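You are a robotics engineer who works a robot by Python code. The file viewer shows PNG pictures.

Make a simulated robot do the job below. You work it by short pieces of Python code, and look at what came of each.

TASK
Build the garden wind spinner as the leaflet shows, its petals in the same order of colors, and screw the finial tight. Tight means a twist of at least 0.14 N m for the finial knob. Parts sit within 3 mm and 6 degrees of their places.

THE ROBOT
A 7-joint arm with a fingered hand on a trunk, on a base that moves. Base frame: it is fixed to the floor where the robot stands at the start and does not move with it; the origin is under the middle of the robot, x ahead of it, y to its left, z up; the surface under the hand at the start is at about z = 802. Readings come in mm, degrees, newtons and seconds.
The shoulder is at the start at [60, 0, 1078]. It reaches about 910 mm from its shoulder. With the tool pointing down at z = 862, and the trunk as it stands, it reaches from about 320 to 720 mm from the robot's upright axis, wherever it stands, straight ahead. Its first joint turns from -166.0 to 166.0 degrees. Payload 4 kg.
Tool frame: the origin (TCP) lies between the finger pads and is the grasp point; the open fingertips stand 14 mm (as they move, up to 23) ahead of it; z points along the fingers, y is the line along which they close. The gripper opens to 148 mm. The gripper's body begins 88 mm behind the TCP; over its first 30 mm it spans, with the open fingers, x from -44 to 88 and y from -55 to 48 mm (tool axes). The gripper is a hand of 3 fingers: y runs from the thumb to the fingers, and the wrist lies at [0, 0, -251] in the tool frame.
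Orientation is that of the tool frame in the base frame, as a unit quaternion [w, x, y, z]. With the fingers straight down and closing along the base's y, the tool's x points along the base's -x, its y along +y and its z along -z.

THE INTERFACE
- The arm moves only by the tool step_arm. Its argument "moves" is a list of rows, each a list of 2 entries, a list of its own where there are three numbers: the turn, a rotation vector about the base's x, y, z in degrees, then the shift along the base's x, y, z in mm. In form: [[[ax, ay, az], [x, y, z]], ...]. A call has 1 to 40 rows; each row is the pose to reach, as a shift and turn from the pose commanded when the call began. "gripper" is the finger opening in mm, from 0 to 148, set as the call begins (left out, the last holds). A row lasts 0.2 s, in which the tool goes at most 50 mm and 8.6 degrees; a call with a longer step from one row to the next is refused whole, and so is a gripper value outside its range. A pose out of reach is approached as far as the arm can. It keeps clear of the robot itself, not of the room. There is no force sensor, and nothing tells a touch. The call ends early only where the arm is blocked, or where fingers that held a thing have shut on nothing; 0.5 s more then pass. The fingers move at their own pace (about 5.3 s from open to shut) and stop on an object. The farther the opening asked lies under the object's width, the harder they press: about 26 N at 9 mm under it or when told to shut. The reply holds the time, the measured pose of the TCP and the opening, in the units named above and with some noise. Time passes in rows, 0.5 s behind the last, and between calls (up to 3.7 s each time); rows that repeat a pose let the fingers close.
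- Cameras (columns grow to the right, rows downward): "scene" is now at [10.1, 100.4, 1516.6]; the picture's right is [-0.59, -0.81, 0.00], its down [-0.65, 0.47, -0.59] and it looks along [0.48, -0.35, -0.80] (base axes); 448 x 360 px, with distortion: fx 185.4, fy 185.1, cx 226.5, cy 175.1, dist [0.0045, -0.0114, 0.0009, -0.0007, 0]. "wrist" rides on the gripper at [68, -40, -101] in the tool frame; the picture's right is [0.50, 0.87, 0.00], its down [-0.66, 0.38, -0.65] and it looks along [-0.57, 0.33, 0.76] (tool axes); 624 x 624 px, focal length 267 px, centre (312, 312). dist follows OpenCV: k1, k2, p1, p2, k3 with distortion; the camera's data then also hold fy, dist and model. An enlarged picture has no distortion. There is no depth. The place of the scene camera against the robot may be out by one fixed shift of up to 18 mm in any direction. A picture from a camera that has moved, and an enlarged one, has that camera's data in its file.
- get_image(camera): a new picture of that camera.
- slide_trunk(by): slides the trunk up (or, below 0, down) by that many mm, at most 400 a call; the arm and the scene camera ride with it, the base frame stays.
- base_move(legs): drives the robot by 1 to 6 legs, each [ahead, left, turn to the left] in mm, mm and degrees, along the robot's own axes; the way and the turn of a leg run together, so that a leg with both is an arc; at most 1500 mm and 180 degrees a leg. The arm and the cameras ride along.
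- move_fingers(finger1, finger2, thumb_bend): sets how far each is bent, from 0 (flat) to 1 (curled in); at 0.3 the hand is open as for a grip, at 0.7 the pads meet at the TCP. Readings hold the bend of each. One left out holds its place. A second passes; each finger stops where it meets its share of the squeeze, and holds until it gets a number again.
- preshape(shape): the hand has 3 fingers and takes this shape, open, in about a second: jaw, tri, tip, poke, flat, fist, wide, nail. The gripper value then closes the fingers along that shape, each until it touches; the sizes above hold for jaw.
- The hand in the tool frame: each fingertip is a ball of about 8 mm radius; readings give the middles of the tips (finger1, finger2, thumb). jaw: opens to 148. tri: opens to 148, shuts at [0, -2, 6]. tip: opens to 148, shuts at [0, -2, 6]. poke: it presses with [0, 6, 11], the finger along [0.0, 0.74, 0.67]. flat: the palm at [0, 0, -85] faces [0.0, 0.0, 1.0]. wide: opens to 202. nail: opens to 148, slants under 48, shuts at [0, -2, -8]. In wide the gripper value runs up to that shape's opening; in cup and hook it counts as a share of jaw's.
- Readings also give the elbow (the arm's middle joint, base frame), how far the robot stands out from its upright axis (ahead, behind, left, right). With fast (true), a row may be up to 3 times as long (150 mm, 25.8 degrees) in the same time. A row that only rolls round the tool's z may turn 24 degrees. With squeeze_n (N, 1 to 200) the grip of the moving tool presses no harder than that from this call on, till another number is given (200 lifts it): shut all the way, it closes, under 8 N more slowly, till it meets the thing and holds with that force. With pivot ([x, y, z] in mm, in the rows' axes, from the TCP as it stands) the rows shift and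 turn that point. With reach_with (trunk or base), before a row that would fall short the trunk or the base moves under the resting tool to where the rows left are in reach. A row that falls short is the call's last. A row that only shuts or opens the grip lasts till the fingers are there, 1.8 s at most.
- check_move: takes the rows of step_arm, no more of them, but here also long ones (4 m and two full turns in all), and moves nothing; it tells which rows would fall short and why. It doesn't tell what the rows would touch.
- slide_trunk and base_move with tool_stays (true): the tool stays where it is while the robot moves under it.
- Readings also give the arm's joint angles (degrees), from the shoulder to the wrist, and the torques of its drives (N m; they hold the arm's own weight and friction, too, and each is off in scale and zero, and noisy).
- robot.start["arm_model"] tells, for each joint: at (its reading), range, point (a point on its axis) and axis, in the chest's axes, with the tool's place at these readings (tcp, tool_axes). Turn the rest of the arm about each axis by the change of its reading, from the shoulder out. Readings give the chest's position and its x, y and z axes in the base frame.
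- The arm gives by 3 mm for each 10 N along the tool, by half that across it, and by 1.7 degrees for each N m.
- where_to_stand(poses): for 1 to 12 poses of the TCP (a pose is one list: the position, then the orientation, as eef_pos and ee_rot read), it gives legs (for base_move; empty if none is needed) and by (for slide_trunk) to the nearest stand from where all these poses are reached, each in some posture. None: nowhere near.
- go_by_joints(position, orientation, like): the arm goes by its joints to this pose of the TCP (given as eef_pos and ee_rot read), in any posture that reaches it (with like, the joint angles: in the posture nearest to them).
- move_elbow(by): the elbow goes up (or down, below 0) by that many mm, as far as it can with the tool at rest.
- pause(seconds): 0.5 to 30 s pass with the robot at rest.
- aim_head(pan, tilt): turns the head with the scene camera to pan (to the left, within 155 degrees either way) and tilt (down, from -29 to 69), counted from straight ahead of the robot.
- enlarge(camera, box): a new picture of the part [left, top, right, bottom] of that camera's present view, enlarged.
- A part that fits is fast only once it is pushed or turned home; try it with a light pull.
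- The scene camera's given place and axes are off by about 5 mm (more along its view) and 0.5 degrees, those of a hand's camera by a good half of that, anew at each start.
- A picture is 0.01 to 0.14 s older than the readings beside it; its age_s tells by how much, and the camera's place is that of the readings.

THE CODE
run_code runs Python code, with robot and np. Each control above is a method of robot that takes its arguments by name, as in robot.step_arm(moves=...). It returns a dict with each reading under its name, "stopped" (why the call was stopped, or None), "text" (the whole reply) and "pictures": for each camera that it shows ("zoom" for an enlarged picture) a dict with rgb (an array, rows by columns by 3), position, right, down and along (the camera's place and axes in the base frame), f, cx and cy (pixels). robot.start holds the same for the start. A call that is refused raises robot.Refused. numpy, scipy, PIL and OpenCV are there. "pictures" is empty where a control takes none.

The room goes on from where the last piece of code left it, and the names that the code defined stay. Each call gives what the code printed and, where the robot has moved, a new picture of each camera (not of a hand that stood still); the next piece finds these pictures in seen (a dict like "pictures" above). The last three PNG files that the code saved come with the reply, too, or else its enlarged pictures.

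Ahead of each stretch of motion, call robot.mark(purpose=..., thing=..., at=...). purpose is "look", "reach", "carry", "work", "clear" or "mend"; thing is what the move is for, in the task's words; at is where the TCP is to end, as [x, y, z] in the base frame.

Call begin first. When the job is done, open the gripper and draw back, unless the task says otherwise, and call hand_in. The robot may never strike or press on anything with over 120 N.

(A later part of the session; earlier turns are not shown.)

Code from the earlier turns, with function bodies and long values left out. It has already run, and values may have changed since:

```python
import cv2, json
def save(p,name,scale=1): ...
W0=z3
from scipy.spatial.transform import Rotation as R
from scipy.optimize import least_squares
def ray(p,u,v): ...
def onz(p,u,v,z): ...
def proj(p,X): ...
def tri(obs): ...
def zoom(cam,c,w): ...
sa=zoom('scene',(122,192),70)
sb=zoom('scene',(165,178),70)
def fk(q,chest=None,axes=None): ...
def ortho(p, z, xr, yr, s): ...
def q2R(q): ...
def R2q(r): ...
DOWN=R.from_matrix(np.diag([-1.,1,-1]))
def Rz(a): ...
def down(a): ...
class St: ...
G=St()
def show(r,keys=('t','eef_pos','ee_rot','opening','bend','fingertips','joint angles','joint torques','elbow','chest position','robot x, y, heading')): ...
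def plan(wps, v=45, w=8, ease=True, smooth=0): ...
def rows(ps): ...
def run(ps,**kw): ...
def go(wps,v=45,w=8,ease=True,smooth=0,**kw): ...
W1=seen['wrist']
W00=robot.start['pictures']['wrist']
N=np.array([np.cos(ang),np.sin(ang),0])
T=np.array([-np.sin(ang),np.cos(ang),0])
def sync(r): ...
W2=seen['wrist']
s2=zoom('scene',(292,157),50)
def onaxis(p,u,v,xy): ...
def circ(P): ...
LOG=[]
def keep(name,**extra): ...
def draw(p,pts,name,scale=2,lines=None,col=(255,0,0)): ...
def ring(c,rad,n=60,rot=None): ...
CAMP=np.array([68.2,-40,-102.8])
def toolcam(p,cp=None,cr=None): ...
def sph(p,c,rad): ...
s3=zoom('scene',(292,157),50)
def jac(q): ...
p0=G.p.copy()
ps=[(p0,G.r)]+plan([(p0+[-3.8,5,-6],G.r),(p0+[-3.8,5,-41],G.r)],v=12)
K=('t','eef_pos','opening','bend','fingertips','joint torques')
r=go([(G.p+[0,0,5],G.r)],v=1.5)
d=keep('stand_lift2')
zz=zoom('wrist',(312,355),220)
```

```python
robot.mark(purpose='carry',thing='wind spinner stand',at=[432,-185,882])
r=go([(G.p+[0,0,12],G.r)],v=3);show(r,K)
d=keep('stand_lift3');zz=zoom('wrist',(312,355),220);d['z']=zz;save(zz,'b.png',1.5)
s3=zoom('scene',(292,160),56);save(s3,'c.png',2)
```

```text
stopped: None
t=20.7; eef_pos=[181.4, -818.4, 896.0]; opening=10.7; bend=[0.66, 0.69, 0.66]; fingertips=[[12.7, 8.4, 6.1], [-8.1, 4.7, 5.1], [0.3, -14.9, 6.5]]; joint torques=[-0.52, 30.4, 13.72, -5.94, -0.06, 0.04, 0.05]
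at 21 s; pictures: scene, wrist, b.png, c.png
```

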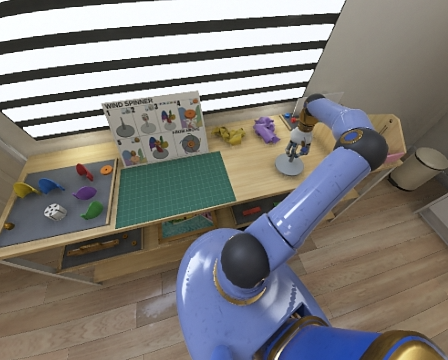

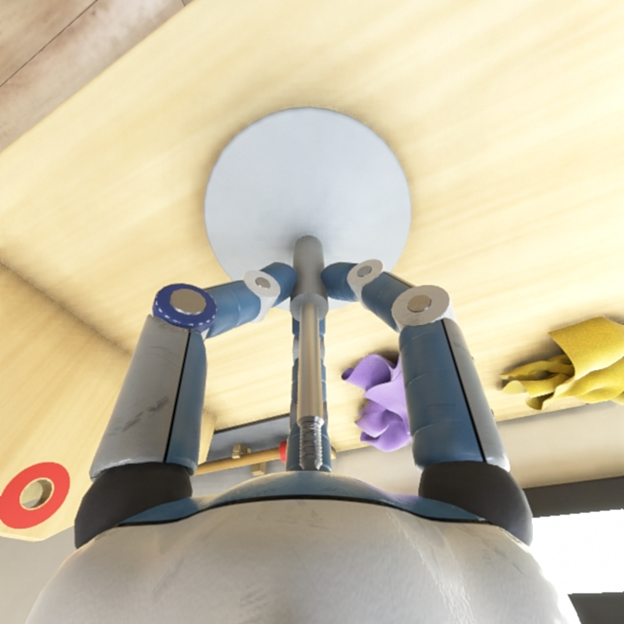

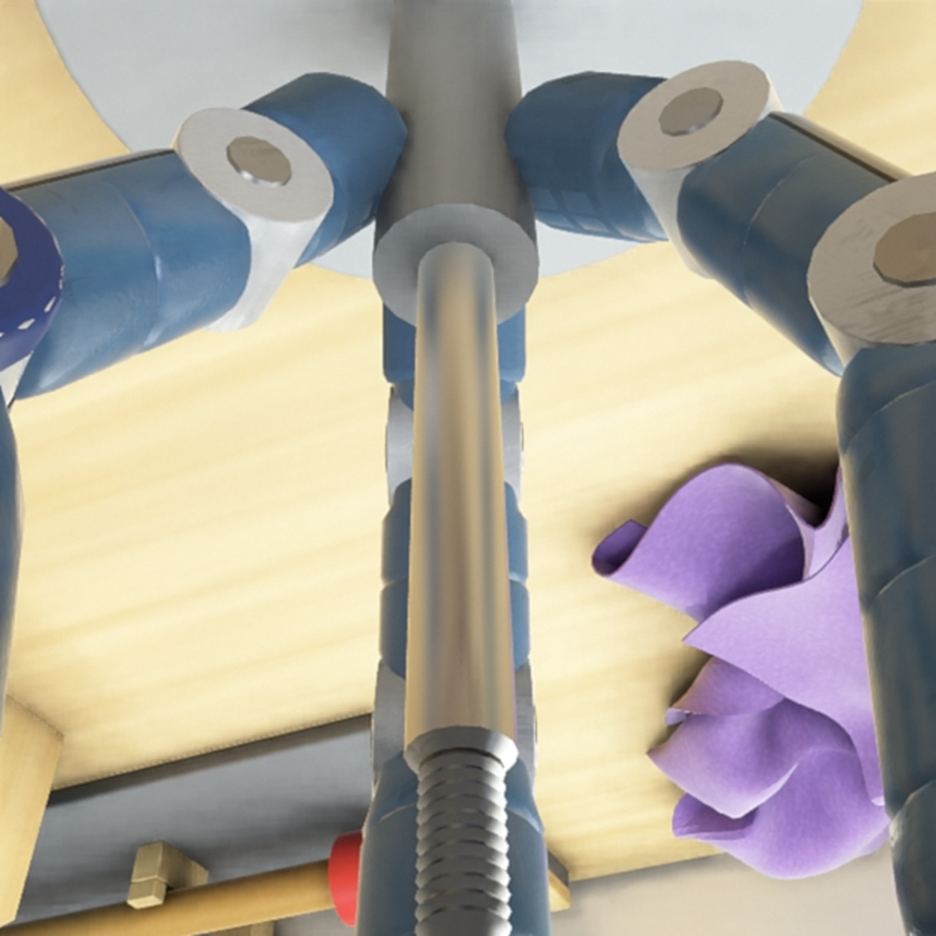

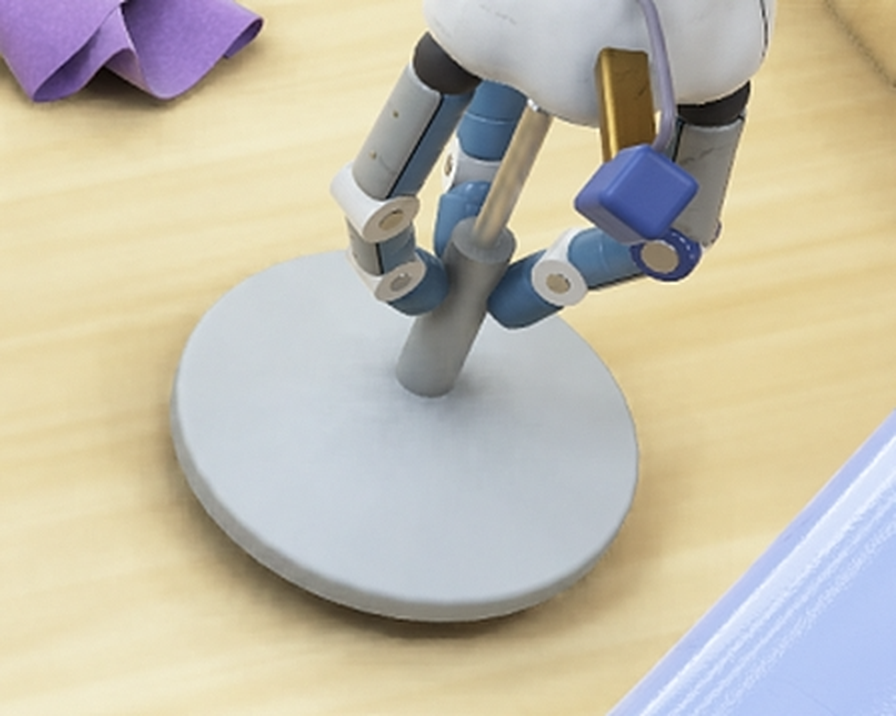

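```python
# scene camera offset from the stand tip seen by both
off=np.array([185.0,-822.5,957])-np.array([182.38,-810.85,946.95])
def shifted(p,o): q=dict(p);q['position']=p['position']+o;return q
sa_,sb_=shifted(sa,off),shifted(sb,off)
W0_=shifted(W0,np.array([0.8,3.1,0]))
obs=dict(hub=[(sb_,137/2,545/2),(W0_,447,333)],cap=[(sb_,605/2,95/2),(W0_,77.5,293)],fin=[(sa_,117/2,535/2),(W0_,560,428)],
 g_root=[(sb_,506/2,601/2),(W0_,427,186)],p_root=[(sb_,329/2,362/2),(W0_,316,320)],r_root=[(sb_,438/2,157/2),(W0_,179,343)],b_root=[(sa_,665/2,91/2),(W0_,304,404)],y_root=[(sa_,375/2,137/2),(W0_,367,461)],
 r_bot=[(sb_,463/2,232/2),(W0_,184,299)],y_top=[(sa_,200/2,48/2),(W0_,388,532)],b_top=[(sa_,510/2,3/2),(W0_,328,484)],r_top=[(sb_,340/2,13/2),(W0_,153,429)])
for k,o in obs.items():
    X,e=tri(o);print(k,X,e,'n,t',round(X@N),round(X@T),[round(np.hypot(*(X[:2]-np.array(b)-[60,0]))) for b in ((50,110),(70,90),(85,80))])
```

```text
hub [547.02 143.88 855.5 ] [4.19, 4.19] n,t 460 330 [438, 420, 407]
cap [662.84 -77.02 827.31] [3.62, 3.62] n,t 647 165 [584, 558, 541]
fin [603.2  315.51 839.8 ] [5.86, 5.86] n,t 451 510 [534, 524, 515]
g_root [459.25  54.29 854.02] [3.11, 3.11] n,t 410 215 [354, 331, 315]
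p_root [582.54  63.32 852.43] [4.05, 4.05] n,t 522 267 [475, 453, 438]
r_root [644.97  -6.2  855.11] [3.81, 3.81] n,t 605 224 [547, 524, 507]
b_root [667.58 109.67 849.49] [4.86, 4.86] n,t 585 341 [558, 538, 523]
y_root [710.24 200.94 846.83] [4.98, 4.98] n,t 592 441 [607, 591, 578]
r_bot [645.81  -4.49 811.86] [3.41, 3.41] n,t 605 226 [548, 524, 508]
y_top [733.99 230.99 891.97] [7.02, 7.02] n,t 603 478 [636, 620, 608]
b_top [686.52 138.16 898.47] [5.98, 5.98] n,t 592 374 [577, 559, 545]
r_top [692.49  -0.   893.49] [4.77, 4.77] n,t 647 247 [593, 570, 553]
at 21 s; pictures: none, as the robot has not moved
```

```python
robot.mark(purpose='carry',thing='wind spinner stand',at=[438,-199,881])
r=robot.base_move(legs=[[194,403,0]]);show(r);sync(r)
d=keep('stand_carry');zz=zoom('wrist',(312,355),220);d['z']=zz;save(zz,'b.png',1.5)
```

```text
stopped: None
t=23.5; eef_pos=[376.9, -417.0, 896.7]; ee_rot=[0.001, 0.608, 0.794, 0.001]; opening=10.7; bend=[0.66, 0.69, 0.66]; fingertips=[[12.7, 8.4, 6.1], [-8.1, 4.7, 5.1], [0.3, -14.9, 6.5]]; joint angles=[-85.9, -58.5, -125.0, 75.9, -48.1, 69.6, -51.1]; joint torques=[-1.07, 29.82, 13.53, -5.7, 0.19, 0.13, 0.06]; elbow=[142.8, -206.7, 1235.6]; chest position=[70.7, 87.0, 1078.2]; robot x, y, heading=[70.7, 89.1, 0.2]
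at 24 s; pictures: scene, wrist, b.png
```

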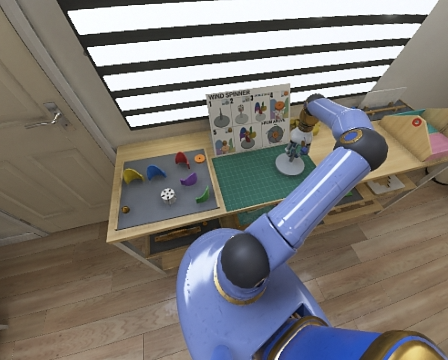

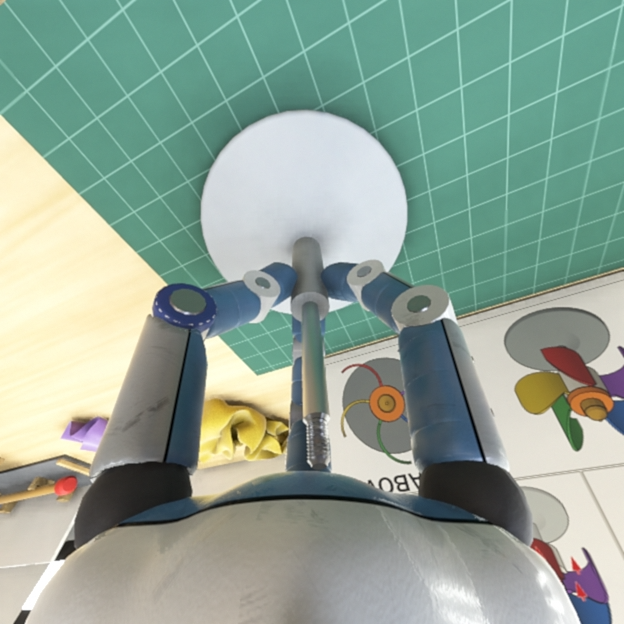

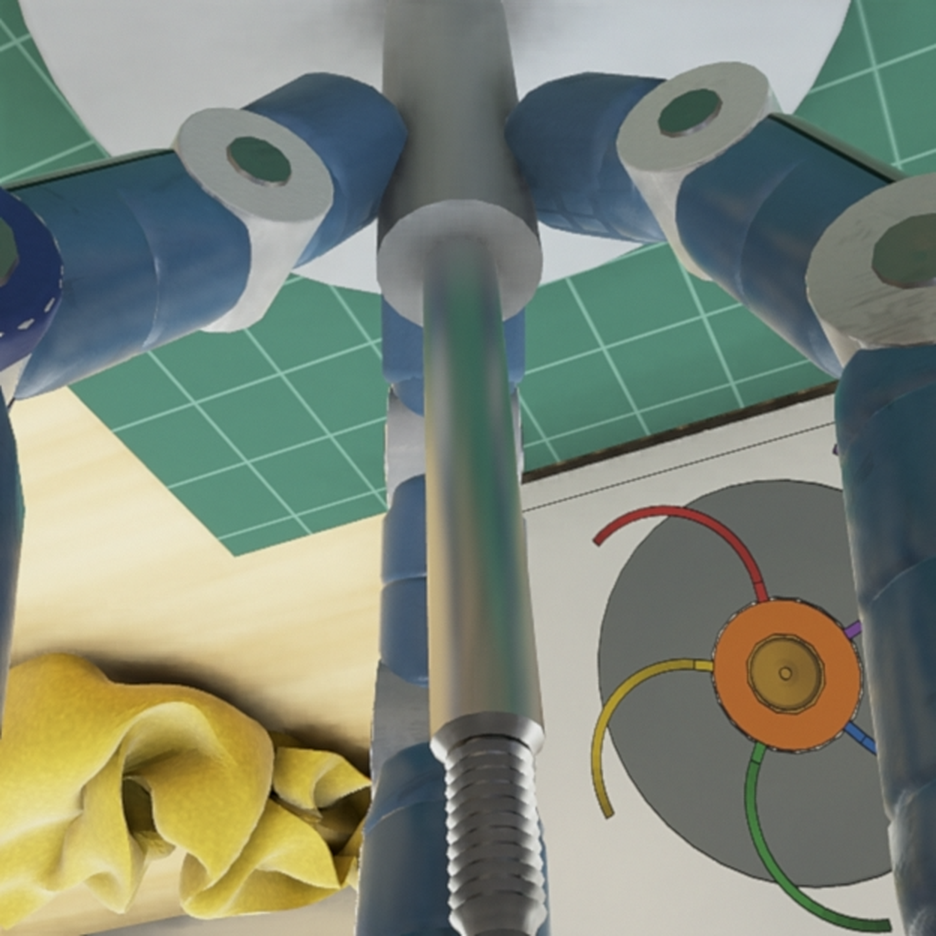

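```python
S3=seen['scene']
leaf=zoom('wrist',(380,408),120)
SZ={k:zoom('scene',c,50) for k,c in dict(yb=(143,175),hub=(168,196),rc=(190,160),pg=(196,186),fin=(130,205)).items()}
r=go([([438,-199,897],down(-35)),([438,-199,887],down(-35))],v=25,w=5);show(r)
d=keep('stand_over')
r=go([([438,-199,879.5],down(-35))],v=2.5,ease=False);show(r)
d=keep('stand_down');zz=zoom('wrist',(312,355),220);d['z']=zz;save(zz,'b.png',1.5)
```

```text
stopped: None
t=26.3; eef_pos=[437.6, -197.8, 886.9]; ee_rot=[-0.002, 0.301, 0.954, 0.002]; opening=10.6; bend=[0.66, 0.69, 0.66]; fingertips=[[11.7, 8.9, 5.1], [-8.9, 5.3, 5.0], [0.3, -14.9, 6.5]]; joint angles=[-87.5, -48.2, -113.5, 112.9, -53.6, 57.9, -54.5]; joint torques=[-0.57, 19.24, 13.25, -5.1, -0.04, 0.04, 0.04]; elbow=[150.2, -172.6, 1289.3]; chest position=[70.6, 87.2, 1078.4]; robot x, y, heading=[70.5, 88.7, 0.2]
stopped: None
t=27.6; eef_pos=[437.0, -198.2, 881.4]; ee_rot=[-0.001, 0.302, 0.953, -0.001]; opening=10.6; bend=[0.66, 0.69, 0.66]; fingertips=[[11.7, 8.9, 5.1], [-8.9, 5.3, 5.0], [0.3, -14.9, 6.5]]; joint angles=[-87.9, -48.4, -114.2, 113.3, -54.6, 57.1, -53.5]; joint torques=[-0.66, 18.13, 11.31, -4.74, -0.44, -0.48, 0.03]; elbow=[157.0, -174.0, 1292.3]; chest position=[69.5, 87.9, 1077.7]; robot x, y, heading=[70.5, 88.8, 0.3]
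at 28 s; pictures: scene, wrist, b.png
```

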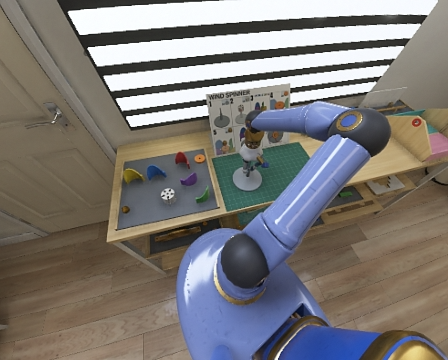

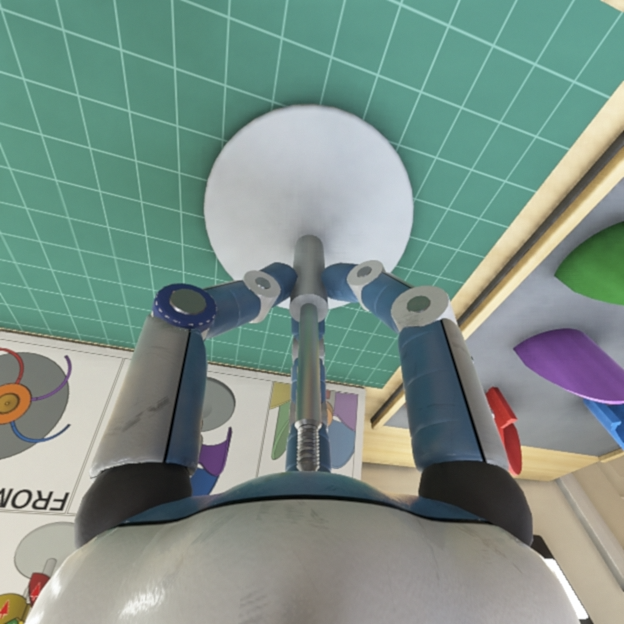

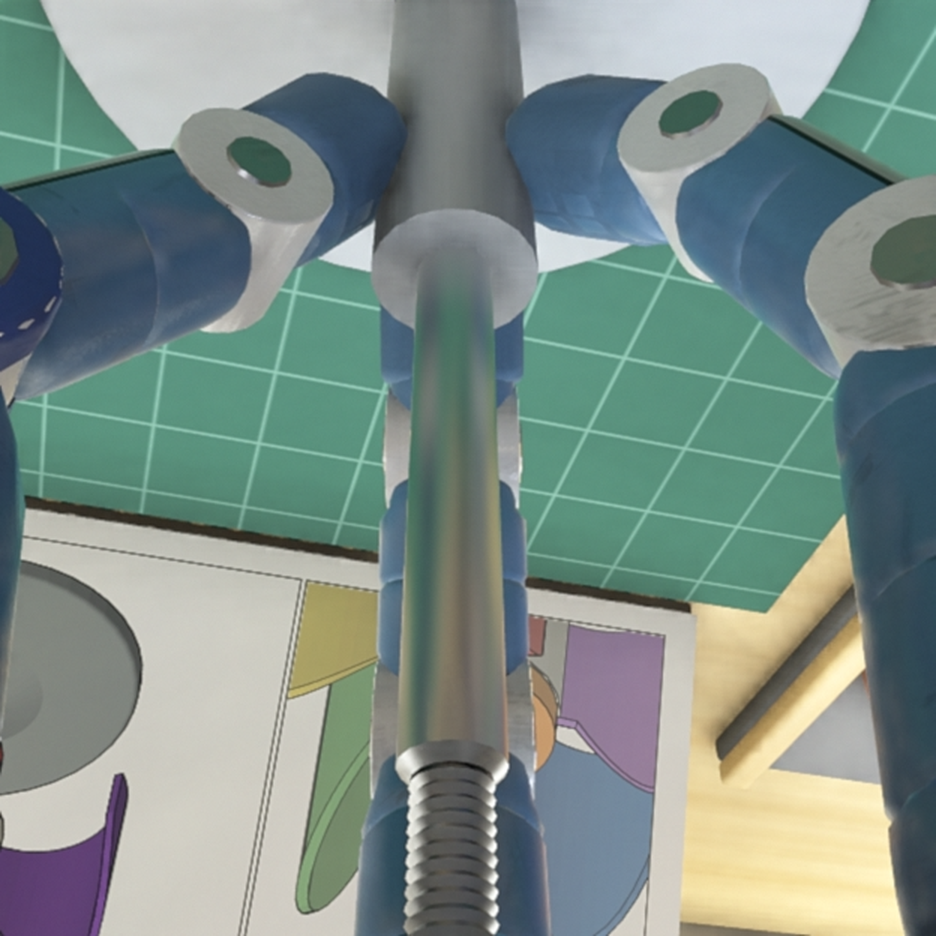

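```python
robot.mark(purpose='clear',thing='wind spinner stand',at=[438,-199,1000])
ps=[(G.p,G.r)]*2+plan([([438,-199,1000],down(-35))],v=35)
r=run(ps,gripper=80);show(r)
d=keep('stand_clear');zz=zoom('wrist',(312,205),110);d['z']=zz;save(zz,'b.png',1.5)
s4=zoom('scene',(249,170),56);save(s4,'c.png',2)
```

```text
stopped: None
t=31.4; eef_pos=[438.8, -198.9, 999.7]; ee_rot=[0.0, 0.302, 0.953, -0.002]; opening=79.3; bend=[0.48, 0.48, 0.49]; fingertips=[[40.8, 24.3, 6.5], [-40.6, 23.9, 5.8], [0.8, -47.4, 5.4]]; joint angles=[-80.6, -40.3, -100.8, 106.2, -42.6, 70.8, -61.4]; joint torques=[-0.88, 11.51, 7.14, -3.53, -0.1, 0.03, 0.06]; elbow=[128.3, -136.8, 1329.1]; chest position=[69.1, 88.0, 1077.7]; robot x, y, heading=[70.6, 88.7, 0.2]
at 31 s; pictures: scene, wrist, b.png, c.png
```

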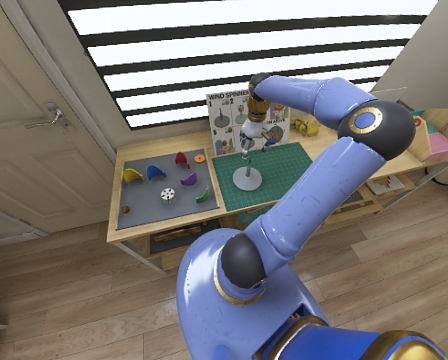

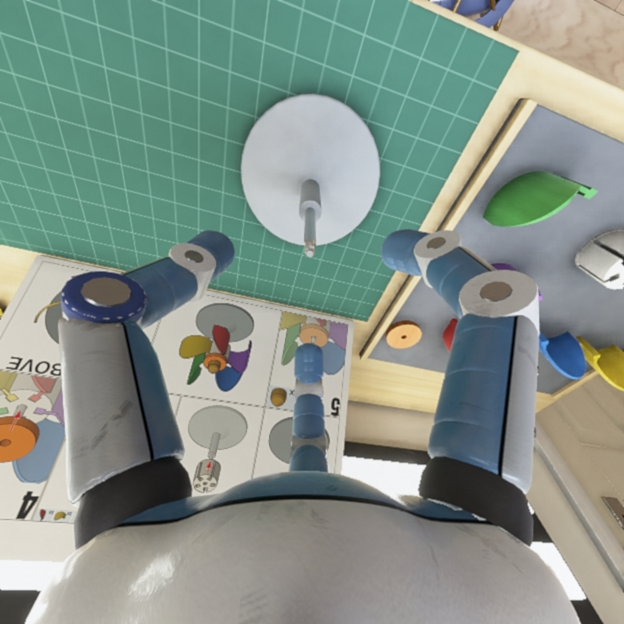

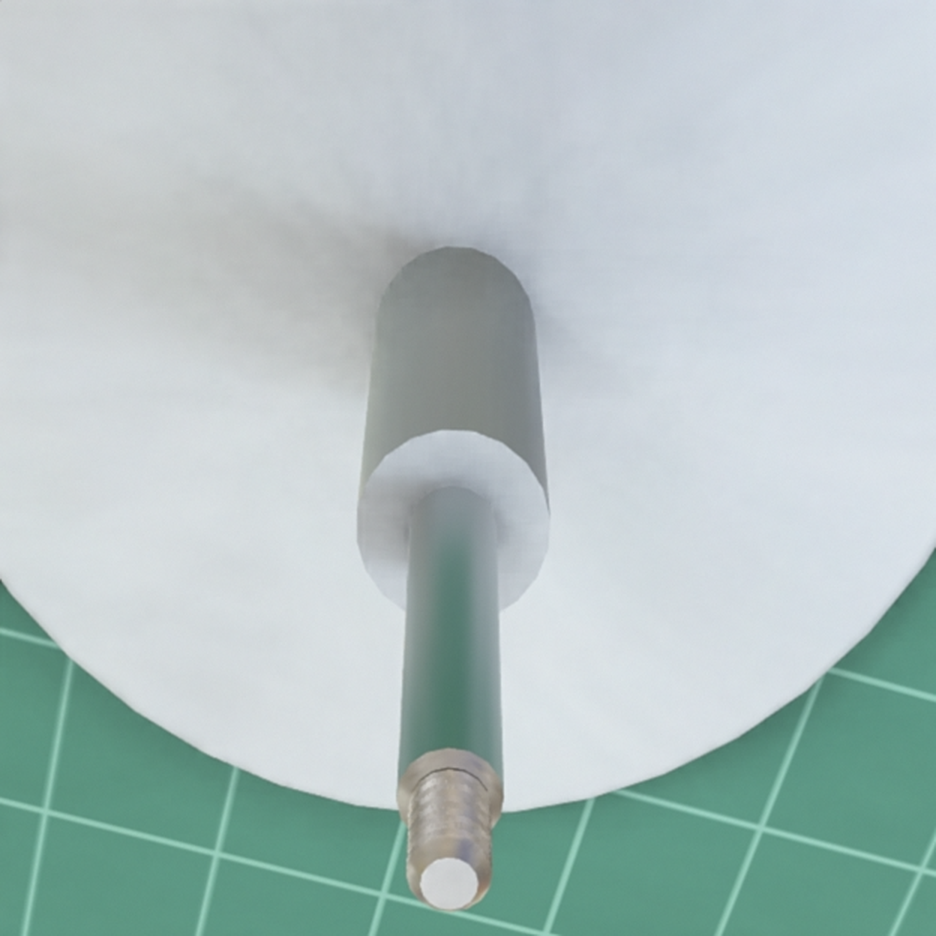

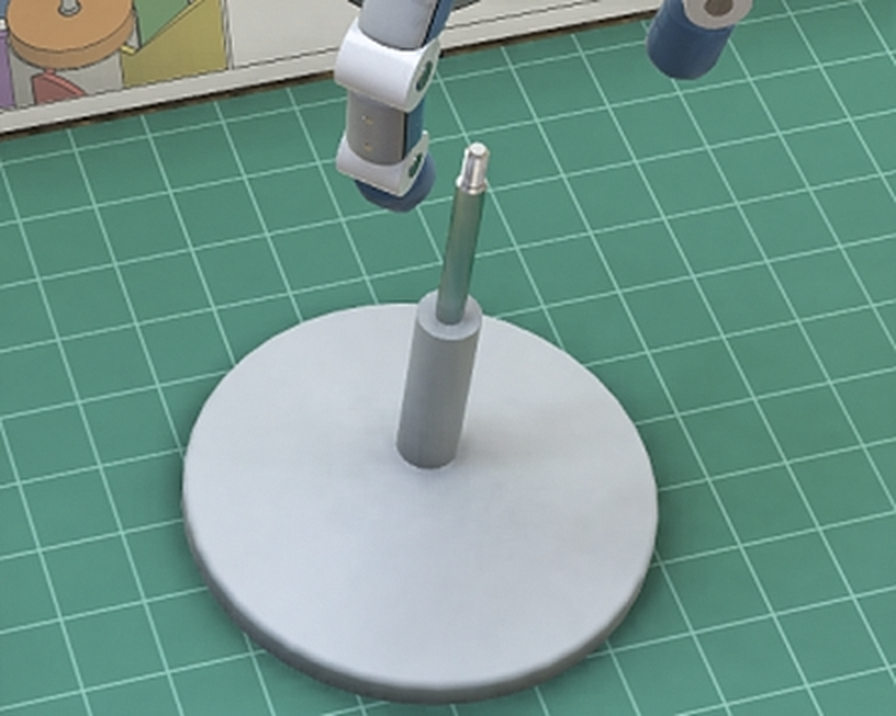

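```python
from scipy import ndimage as ndi
S4=seen['scene']
def matmask(rgb):
    hsv=cv2.cvtColor(cv2.GaussianBlur(rgb,(0,0),1.0),cv2.COLOR_RGB2HSV)
    m=((hsv[...,0]>68)&(hsv[...,0]<90)&(hsv[...,1]>55)&(hsv[...,2]>70)).astype(np.uint8)
    m=cv2.morphologyEx(m,cv2.MORPH_CLOSE,np.ones((5,5),np.uint8))
    m=cv2.morphologyEx(m,cv2.MORPH_OPEN,np.ones((7,7),np.uint8))
    return cv2.erode(m,np.ones((7,7),np.uint8))>0
def ridge(p,sig=1.0,th=3.0):
    g=p['rgb'].astype(float).mean(2);m=matmask(p['rgb'])
    D=lambda o:ndi.gaussian_filter(g,sig,order=o)
    gx,gy,gxx,gyy,gxy=D((0,1)),D((1,0)),D((0,2)),D((2,0)),D((1,1))
    lam=(gxx+gyy)/2-np.sqrt(((gxx-gyy)/2)**2+gxy**2);lam2=(gxx+gyy)-lam
    an=0.5*np.arctan2(2*gxy,gxx-gyy)+np.pi/2;nx,ny=np.cos(an),np.sin(an)
    t=-(gx*nx+gy*ny)/np.minimum(lam,-1e-6)
    ok=m&(lam*sig**2<-th)&(np.abs(t*nx)<=.5)&(np.abs(t*ny)<=.5)&(np.abs(lam2)<.3*np.abs(lam))
    ok[:3]=ok[-3:]=False;ok[:,:3]=ok[:,-3:]=False
    v,u=np.nonzero(ok);return np.c_[u+.5+(t*nx)[ok],v+.5+(t*ny)[ok]],np.c_[nx[ok],ny[ok]]
def backz(p,uv,z):
    uv=np.atleast_2d(uv);d=p['along']+np.outer((uv[:,0]-p['cx'])/p['f'],p['right'])+np.outer((uv[:,1]-p['cy'])/p['f'],p['down'])
    return p['position']+d*((z-p['position'][2])/d[:,2])[:,None]
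L={x['name']:x for x in LOG}
views=dict(W00=W00,W1=W1,W2=W2,carry=L['stand_carry']['w'],over=L['stand_over']['w'],down=L['stand_down']['w'],clear=L['stand_clear']['w'])
RD={k:ridge(p) for k,p in views.items()}
for k,p in views.items():
    uv,nn=RD[k];X=backz(p,uv,803)-[438,-199,0];out=[]
    for a0 in (-21,69):
        best=max((abs(np.exp(2j*np.pi*(X[:,0]*np.cos(np.radians(a))+X[:,1]*np.sin(np.radians(a)))/s).mean()),a,s) for a in np.arange(a0-2,a0+2,.1) for s in np.arange(22,27,.05))
        _,a,s=best;ph=np.angle(np.exp(2j*np.pi*(X[:,0]*np.cos(np.radians(a))+X[:,1]*np.sin(np.radians(a)))/s).mean())/2/np.pi*s
        out.append(np.round([*best,ph],2))
    print(k,len(uv),out)
```

```text
W00 5080 [array([  0.46, -20.5 ,  24.9 ,  11.36]), array([ 0.35, 69.4 , 24.9 , 10.97])]
W1 5624 [array([  0.41, -20.4 ,  24.8 ,   9.43]), array([ 0.39, 69.5 , 24.9 ,  6.47])]
W2 2680 [array([  0.48, -20.5 ,  24.75,   7.69]), array([ 0.39, 69.2 , 24.65, -0.3 ])]
carry 5788 [array([  0.45, -20.6 ,  24.65,   9.51]), array([ 0.46, 69.3 , 24.7 ,  4.1 ])]
over 5642 [array([  0.44, -20.5 ,  24.5 ,  11.17]), array([ 0.48, 69.3 , 24.5 ,  8.76])]
down 5745 [array([  0.44, -20.4 ,  24.75,  10.97]), array([ 0.48, 69.3 , 24.7 ,  9.71])]
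clear 5715 [array([  0.4 , -20.5 ,  24.75,  11.13]), array([ 0.47, 69.3 , 24.85,  8.74])]
at 31 s; pictures: none, as the robot has not moved
```

```python
ga=np.radians(-20.55);GN=np.array([np.cos(ga),np.sin(ga),0]);GT=np.array([-np.sin(ga),np.cos(ga),0]);ZM=802.;GO=np.array([438,-199,ZM])+11*GN+9*GT;GS=25.
def camM(p):
    M=np.array([p['right'],p['down'],p['along']]).T;U,_,Vt=np.linalg.svd(M);return U@Vt
def setcam(p,pos,M):
    q=dict(p);q['position']=np.array(pos);q['right'],q['down'],q['along']=M.T;return q
def pert(p,x): return setcam(p,p['position']+x[:3],R.from_rotvec(np.radians(x[3:6])).as_matrix()@camM(p))
def gridfit(ps,rd=None,freef=False,verbose=True,prior=(20,2)):
    if isinstance(ps,dict): ps=[ps]
    rd=rd or [ridge(p) for p in ps]
    fam=[]
    for p,(uv,nn) in zip(ps,rd):
        X=backz(p,uv,ZM);tg=backz(p,uv+np.c_[-nn[:,1],nn[:,0]],ZM)-X;tg/=np.linalg.norm(tg,axis=1)[:,None]
        isN=np.abs(tg@GT)>np.abs(tg@GN);A=np.where(isN[:,None],GN,GT)
        ok=(np.abs((tg*A).sum(1))<.25)&(X@GN>335)&(X@GN<655)&(X@GT>-400)&(X@GT<110)
        sc_=np.abs(((backz(p,uv+nn,ZM)-X)*A).sum(1));fam.append((uv[ok],A[ok],sc_[ok]))
    def res(x):
        o=[]
        for p,(uv,A,s) in zip(ps,fam):
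            q=pert(p,x)
            if freef:q['f']=p['f']*(1+x[6]/100)
            e=((backz(q,uv,ZM)-GO)*A).sum(1);o.append(((e+GS/2)%GS-GS/2)/s)
        return np.r_[np.concatenate(o),x[:3]/prior[0],x[3:6]/prior[1]]
    x=np.zeros(7 if freef else 6)
    for fs in (5,1,.3): s=least_squares(res,x,loss='cauchy',f_scale=fs);x=s.x
    if verbose: print('grid n',len(s.fun),'med px',round(np.median(np.abs(s.fun)),3),x)
    return x
VF={}
for k,p in views.items():
    print(k);gridfit(p,[RD[k]],True);VF[k]=pert(p,gridfit(p,[RD[k]]))
    print('   in cam frame',camM(p).T@(VF[k]['position']-p['position']),np.degrees(R.from_matrix(camM(p).T@camM(VF[k])).as_rotvec()))
```

```text
W00
grid n 5066 med px 0.063 [-0.98 -3.75  1.26  0.33  0.09  0.03 -0.03]
grid n 5066 med px 0.063 [-1.05 -3.77  1.28  0.33  0.09  0.03]
   in cam frame [-2.73 -1.28 -2.8 ] [-0.09  0.27  0.19]
W1
grid n 5540 med px 0.04 [-0.37 -0.71  0.09  0.3  -0.21 -0.   -0.01]
grid n 5540 med px 0.04 [-0.39 -0.7   0.1   0.3  -0.21 -0.  ]
   in cam frame [-0.77  0.24  0.07] [0.07 0.27 0.24]
W2
grid n 2547 med px 0.057 [ 0.52 -0.04  0.17  0.41 -0.32  0.11  0.23]
grid n 2547 med px 0.057 [ 1.19 -0.36  0.28  0.4  -0.24  0.1 ]
   in cam frame [0.58 1.01 0.5 ] [0.11 0.41 0.22]
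carry
grid n 5698 med px 0.038 [ 0.8   0.7   1.21  0.29 -0.16  0.09  0.01]
grid n 5698 med px 0.038 [ 0.81  0.69  1.2   0.29 -0.16  0.09]
   in cam frame [ 1.06  0.85 -0.84] [0.1  0.3  0.14]
over
grid n 5481 med px 0.042 [-1.86 -1.11  3.01  0.29  0.05  0.07  0.  ]
grid n 5481 med px 0.042 [-1.86 -1.11  3.01  0.29  0.05  0.07]
   in cam frame [-1.25  0.64 -3.43] [0.07 0.26 0.13]
down
grid n 5560 med px 0.04 [-1.08 -2.44  1.6   0.39  0.11  0.05 -0.  ]
grid n 5560 med px 0.04 [-1.08 -2.44  1.6   0.39  0.11  0.05]
   in cam frame [-2.53  0.39 -1.77] [0.15 0.32 0.21]
clear
grid n 5532 med px 0.055 [-0.92 -1.83  1.86  0.35  0.01  0.09 -0.  ]
grid n 5532 med px 0.055 [-0.92 -1.83  1.87  0.35  0.01  0.09]
   in cam frame [-1.91  0.64 -1.9 ] [0.04 0.32 0.16]
at 31 s; pictures: none, as the robot has not moved
```

```python
def like(p,ref): return setcam(p,ref['position'],camM(ref))
zc=like(L['stand_clear']['z'],VF['clear']);zd=like(L['stand_down']['z'],VF['down'])
print('shoulder',tri([(zc,453.5/1.5,527/1.5),(zd,454.5/1.5,269.5/1.5)]))
sm=zoom('scene',(262,178),110)
X0=tri([(zc,453.5/1.5,527/1.5),(zd,454.5/1.5,269.5/1.5)])[0]
o0=X0-onz(s4,448.5/2,315/2,X0[2]);print(o0)
xs=gridfit([shifted(sm,o0),shifted(s4,o0)]);SC=pert(shifted(sm,o0),xs);print(SC['position']-sm['position'])
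s4_=like(s4,SC)
print('tip',tri([(zc,449/1.5,883/1.5),(s4_,477.5/2,149/2)]))
print('shoulder',tri([(zc,453.5/1.5,527/1.5),(zd,454.5/1.5,269.5/1.5),(s4_,448.5/2,315/2)]))
sa=like(zoom('scene',(148,191),66),SC);sb=like(zoom('scene',(186,178),72),SC);save(sa,'a.png',2);save(sb,'b.png',2)
wc=like(zoom('wrist',(549,225),150),VF['clear']);save(wc,'c.png',1.5)
wc2=like(zoom('wrist',(420,335),100),VF['clear']);wc3=like(zoom('wrist',(572,360),104),VF['clear'])
W0_=like(W0,VF['W00'])
```

```text
shoulder (array([ 436.16, -202.13,  890.68]), [0.02, 0.02])
[  3.63 -16.78   0.  ]
grid n 8757 med px 0.076 [-3.1   5.91  3.05 -0.47  0.18  0.36]
[  0.54 -10.87   3.05]
tip (array([ 436.13, -202.21,  958.23]), [0.22, 0.22])
shoulder (array([ 436.14, -202.13,  890.79]), [0.03, 0.06, 0.07])
at 31 s; pictures: a.png, b.png, c.png
```

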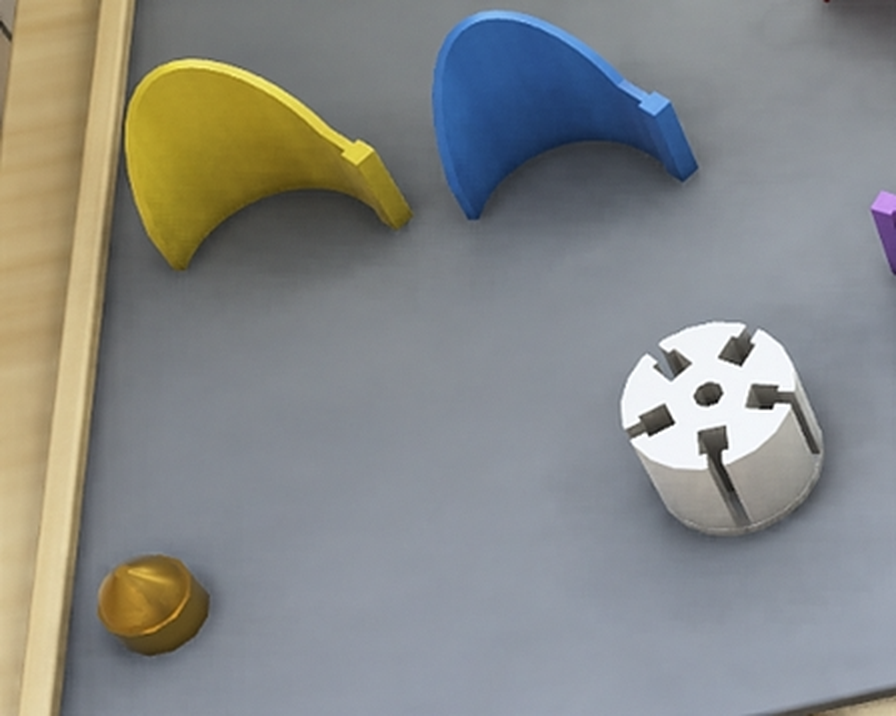

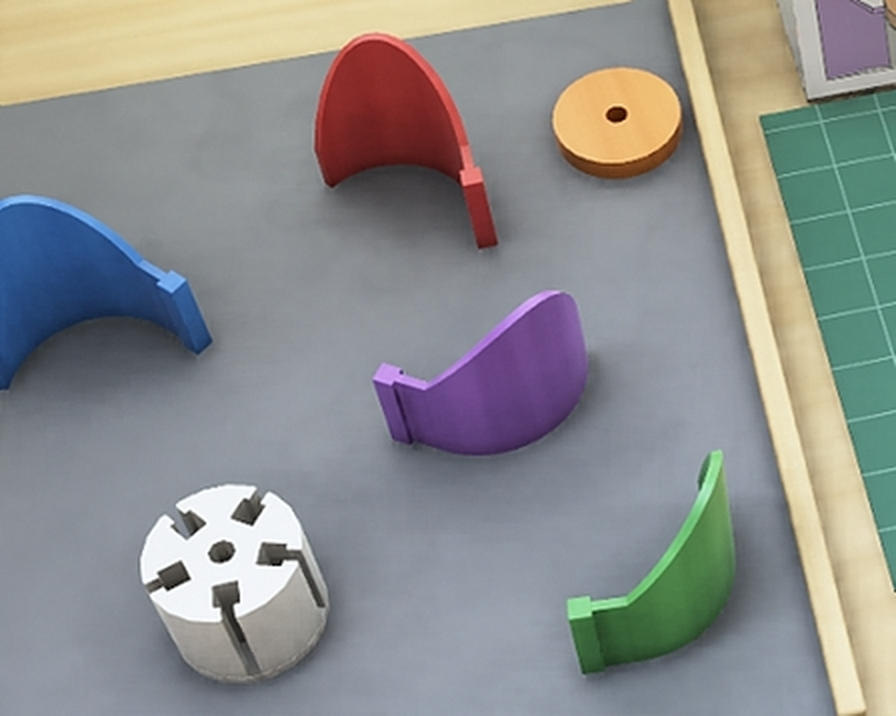

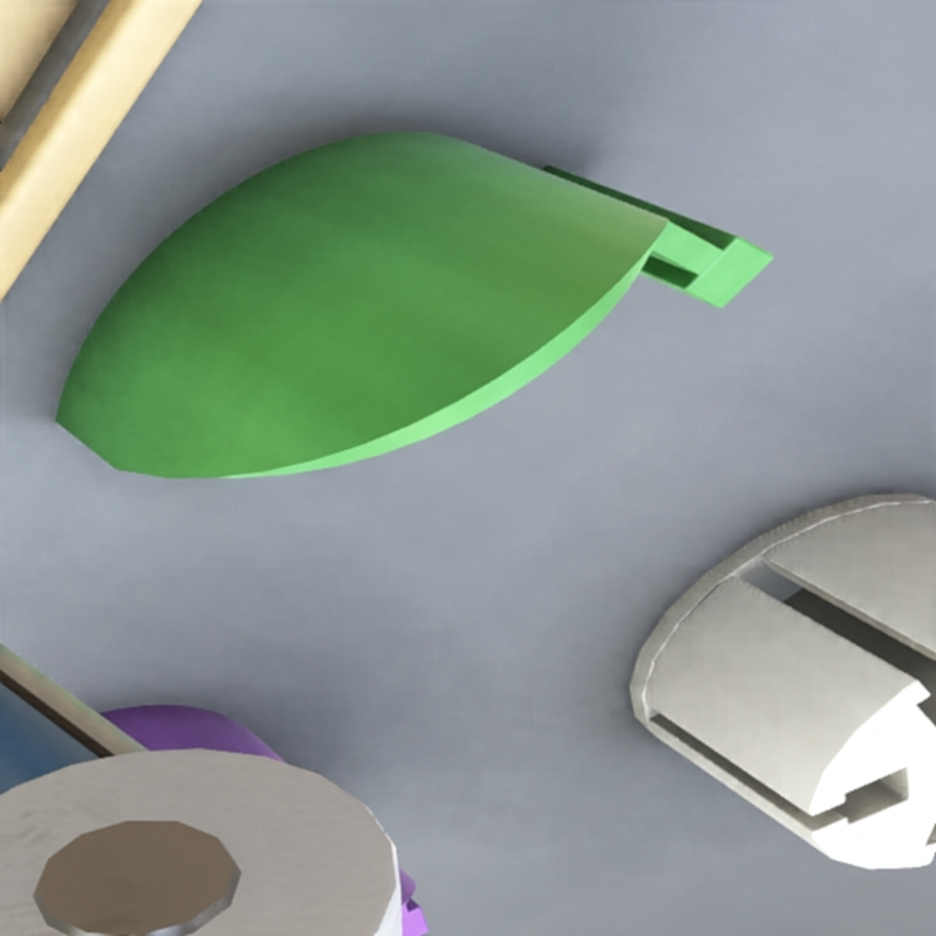

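```python
STAND=np.array([436.14,-202.15,890.8])
obs=dict(hub=[(sb,221.5/2,552/2),(sa,708.5/2,394/2),(W0_,447.5,333)],cap=[(sb,616.5/2,114.5/2),(W0_,77.5,293)],fin=[(sa,124/2,568/2),(W0_,560,428)],
 g_root=[(sb,579.5/2,606/2),(W0_,427,186),(wc,730/1.5,272/1.5)],p_root=[(sb,387/2,374/2),(W0_,316,320)],r_root=[(sb,471/2,176.5/2),(W0_,179,343)],b_root=[(sa,655/2,103/2),(W0_,304,404)],y_root=[(sa,358/2,152/2),(W0_,367,461)],
 r_bot=[(sb,487/2,246/2),(W0_,184,299)],y_top=[(sa,190/2,62/2),(W0_,388,531)],b_top=[(sa,495/2,13/2),(W0_,328,483)],r_top=[(sb,375/2,35/2),(W0_,153,428)])
PT={}
for k,o in obs.items():
    X,e=tri(o);print(k,X,e);PT[k]=X
zh=PT['hub'][2]
print(circ([onz(sa,u/2,v/2,zh) for u,v in [(621,405),(720,320),(793,375),(685,469),(640,360),(760,445)]]))
for u,v in [(656,419),(712,440),(762,397),(737,349),(673,363)]:
    X=onz(sa,u/2,v/2,zh)-PT['hub'];print(np.hypot(*X[:2]),np.degrees(np.arctan2(X[1],X[0])))
print([onz(wc,u/1.5,v/1.5,PT['g_root'][2]) for u,v in [(737,236),(774,256),(722,308),(686,289)]])
def orthoN(p,z,c,h,s,name=None):
    im=ortho(p,z,(c[0]-h,c[0]+h),(c[1]-h,c[1]+h),s)
    if name: save(im,name)
    return im
orthoN(sb,PT['g_root'][2],(560,60),150,.3,'a.png');save(leaf,'b.png',1.5)
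```

```text
hub [543.43 142.46 851.62] [0.25, 0.25, 0.47]
cap [666.32 -79.33 817.6 ] [0.13, 0.13]
fin [597.71 313.08 837.83] [0.07, 0.07]
g_root [457.92  53.4  847.36] [0.2, 0.23, 0.05]
p_root [581.56  62.18 846.35] [0.16, 0.16]
r_root [647.19  -7.03 846.43] [0.58, 0.58]
b_root [665.15 107.87 845.47] [0.2, 0.2]
y_root [705.59 198.67 844.07] [0.7, 0.7]
r_bot [646.25  -6.3  804.8 ] [0.41, 0.41]
y_top [729.62 229.36 888.  ] [0.85, 0.85]
b_top [689.44 140.57 890.63] [1.4, 1.4]
r_top [697.59   0.07 883.9 ] [0.53, 0.53]
(array([543.49, 142.45]), np.float64(26.819488771931464), array([-0.19,  0.44, -0.4 ,  0.23, -0.19,  0.09]))
17.11999896113805 87.58934101267374
17.274174850679074 159.5129556735978
17.199741274337033 -129.32853758549172
17.523506544031374 -55.813165550538116
17.186077968712535 14.405592694114
[array([452.79,  51.43, 847.36]), array([456.16,  58.43, 847.36]), array([463.23,  55.2 , 847.36]), array([459.9 ,  48.31, 847.36])]
at 31 s; pictures: a.png, b.png
```

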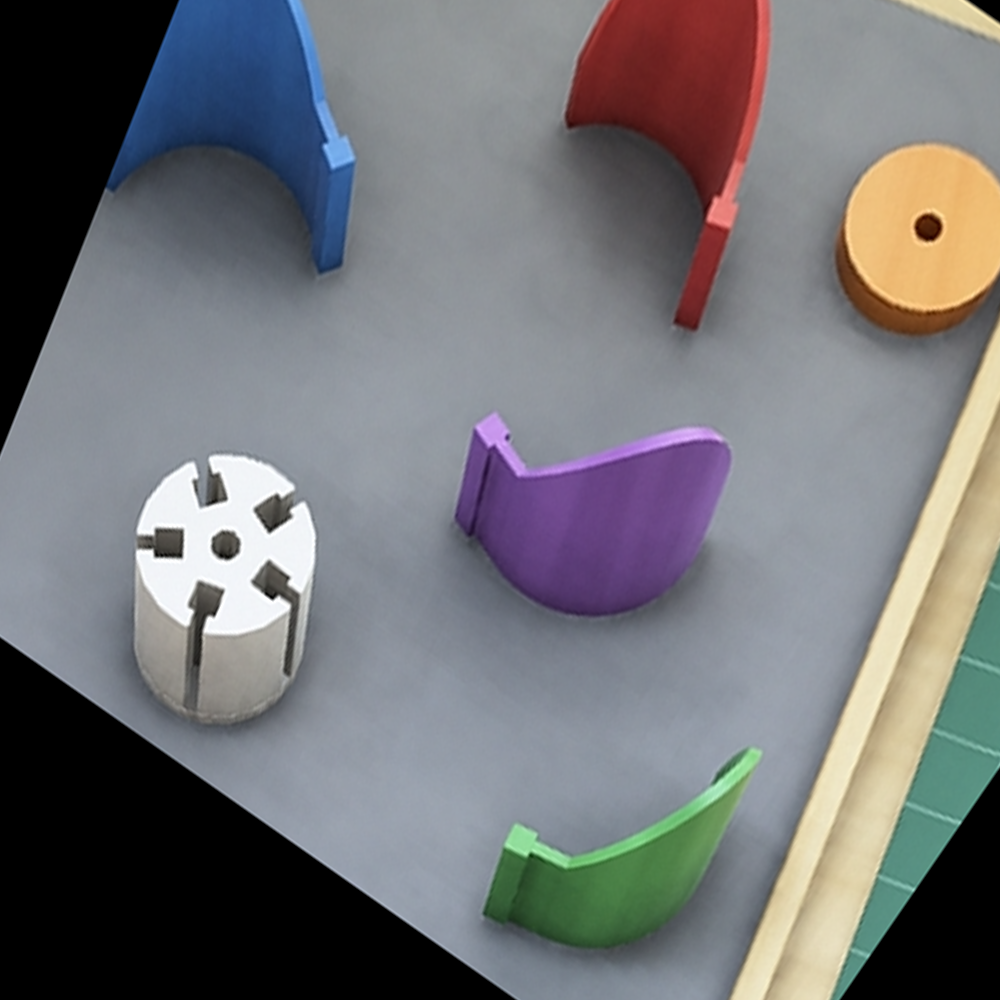

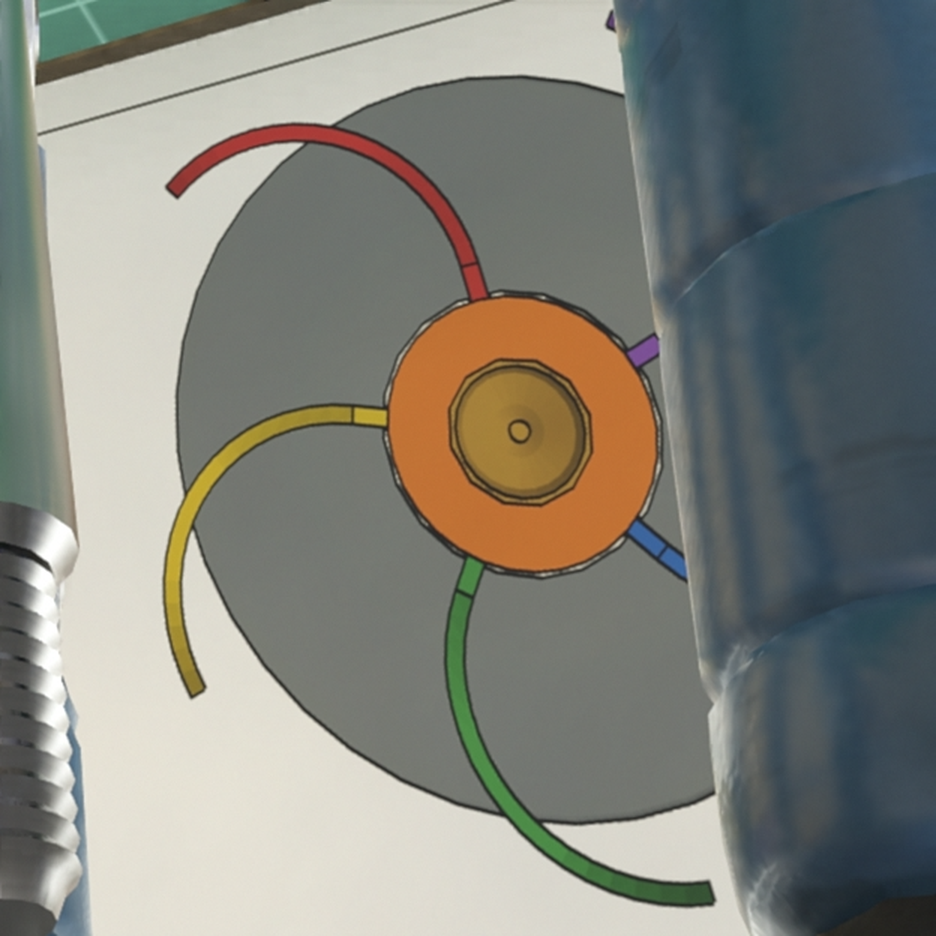

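```python
M0=np.array([[0.5,0.8660,0],[-0.6563,0.3789,-0.6524],[-0.565,0.3262,0.7579]]).T
U,_,Vt=np.linalg.svd(M0);M0=U@Vt
CR=M0@R.from_rotvec(np.radians([0.07,0.29,0.19])).as_matrix()
CP=np.array([69.0,-39.85,-102.1])+1.1*np.array([.5,.866,0])
def tool_from_cam(p):
    Rt=camM(p)@CR.T;return p['position']-Rt@CP,R.from_matrix(Rt)
def cam_from_tool(p,pos,rot): return setcam(p,np.array(pos)+rot.apply(CP),rot.as_matrix()@CR)
def ypr(r): return (r*DOWN.inv()).as_euler('zxy',degrees=True)
for k,n in (('over','stand_over'),('down','stand_down'),('clear','stand_clear')):
    P,Rr=tool_from_cam(VF[k]);print(k,P,ypr(Rr),'meas-vis',L[n]['r']['eef_pos']-P,'cmd-vis',L[n]['p']-P,'stand in tool',Rr.inv().apply(STAND-P))
HE=[(VF[k],L[n]) for k,n in (('over','stand_over'),('down','stand_down'),('clear','stand_clear'))]
hand_s=like(zoom('scene',(254,135),60),SC);hand_w=like(zoom('wrist',(300,330),500),VF['clear']);hand_T=tool_from_cam(VF['clear'])
save(hand_s,'a.png',2.5)
G.p=G.p-np.array([-0.2,3.0,-2.7])   # from here on, poses are kept in the mat's frame
robot.mark(purpose='reach',thing='hub',at=[543,146,839])
r=go([([543.4,142.5,950],down(-27)),([543.4,142.5,885],down(-27))],smooth=1.2);show(r)
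d=keep('hub_above');zz=zoom('wrist',(312,250),150);d['z']=zz
draw(cam_from_tool(zz,G.p,G.r),[PT['hub']],'b.png',1.5,[ring(PT['hub'],27)])
```

```text
over [ 437.33 -202.03  888.36] [-35.01   0.35  -0.  ] meas-vis [ 0.27  4.23 -1.46] cmd-vis [ 0.67  3.03 -1.36] stand in tool [ 0.91 -0.77 -2.44]
down [ 436.87 -202.47  883.09] [-35.12  -0.02   0.01] meas-vis [ 0.13  4.27 -1.69] cmd-vis [ 1.13  3.47 -3.59] stand in tool [ 0.78 -0.16 -7.71]
clear [ 437.87 -202.78 1000.8 ] [-35.07  -0.3   -0.07] meas-vis [ 0.93  3.88 -1.1 ] cmd-vis [ 0.13  3.78 -0.8 ] stand in tool [  2.21  -0.08 109.99]
stopped: None
t=34.2; eef_pos=[541.4, 145.0, 881.6]; ee_rot=[-0.001, 0.236, 0.972, -0.002]; opening=79.3; bend=[0.48, 0.48, 0.49]; fingertips=[[40.8, 24.3, 6.5], [-42.4, 24.4, 6.1], [0.8, -47.4, 5.4]]; joint angles=[-141.1, -44.6, -118.7, 113.8, -50.1, 53.6, -13.6]; joint torques=[-0.23, 13.36, 6.66, -2.69, -0.1, -0.04, 0.11]; elbow=[344.6, -41.8, 1305.2]; chest position=[69.1, 88.1, 1077.7]; robot x, y, heading=[70.5, 88.7, 0.2]
at 34 s; pictures: scene, wrist, a.png, b.png
```

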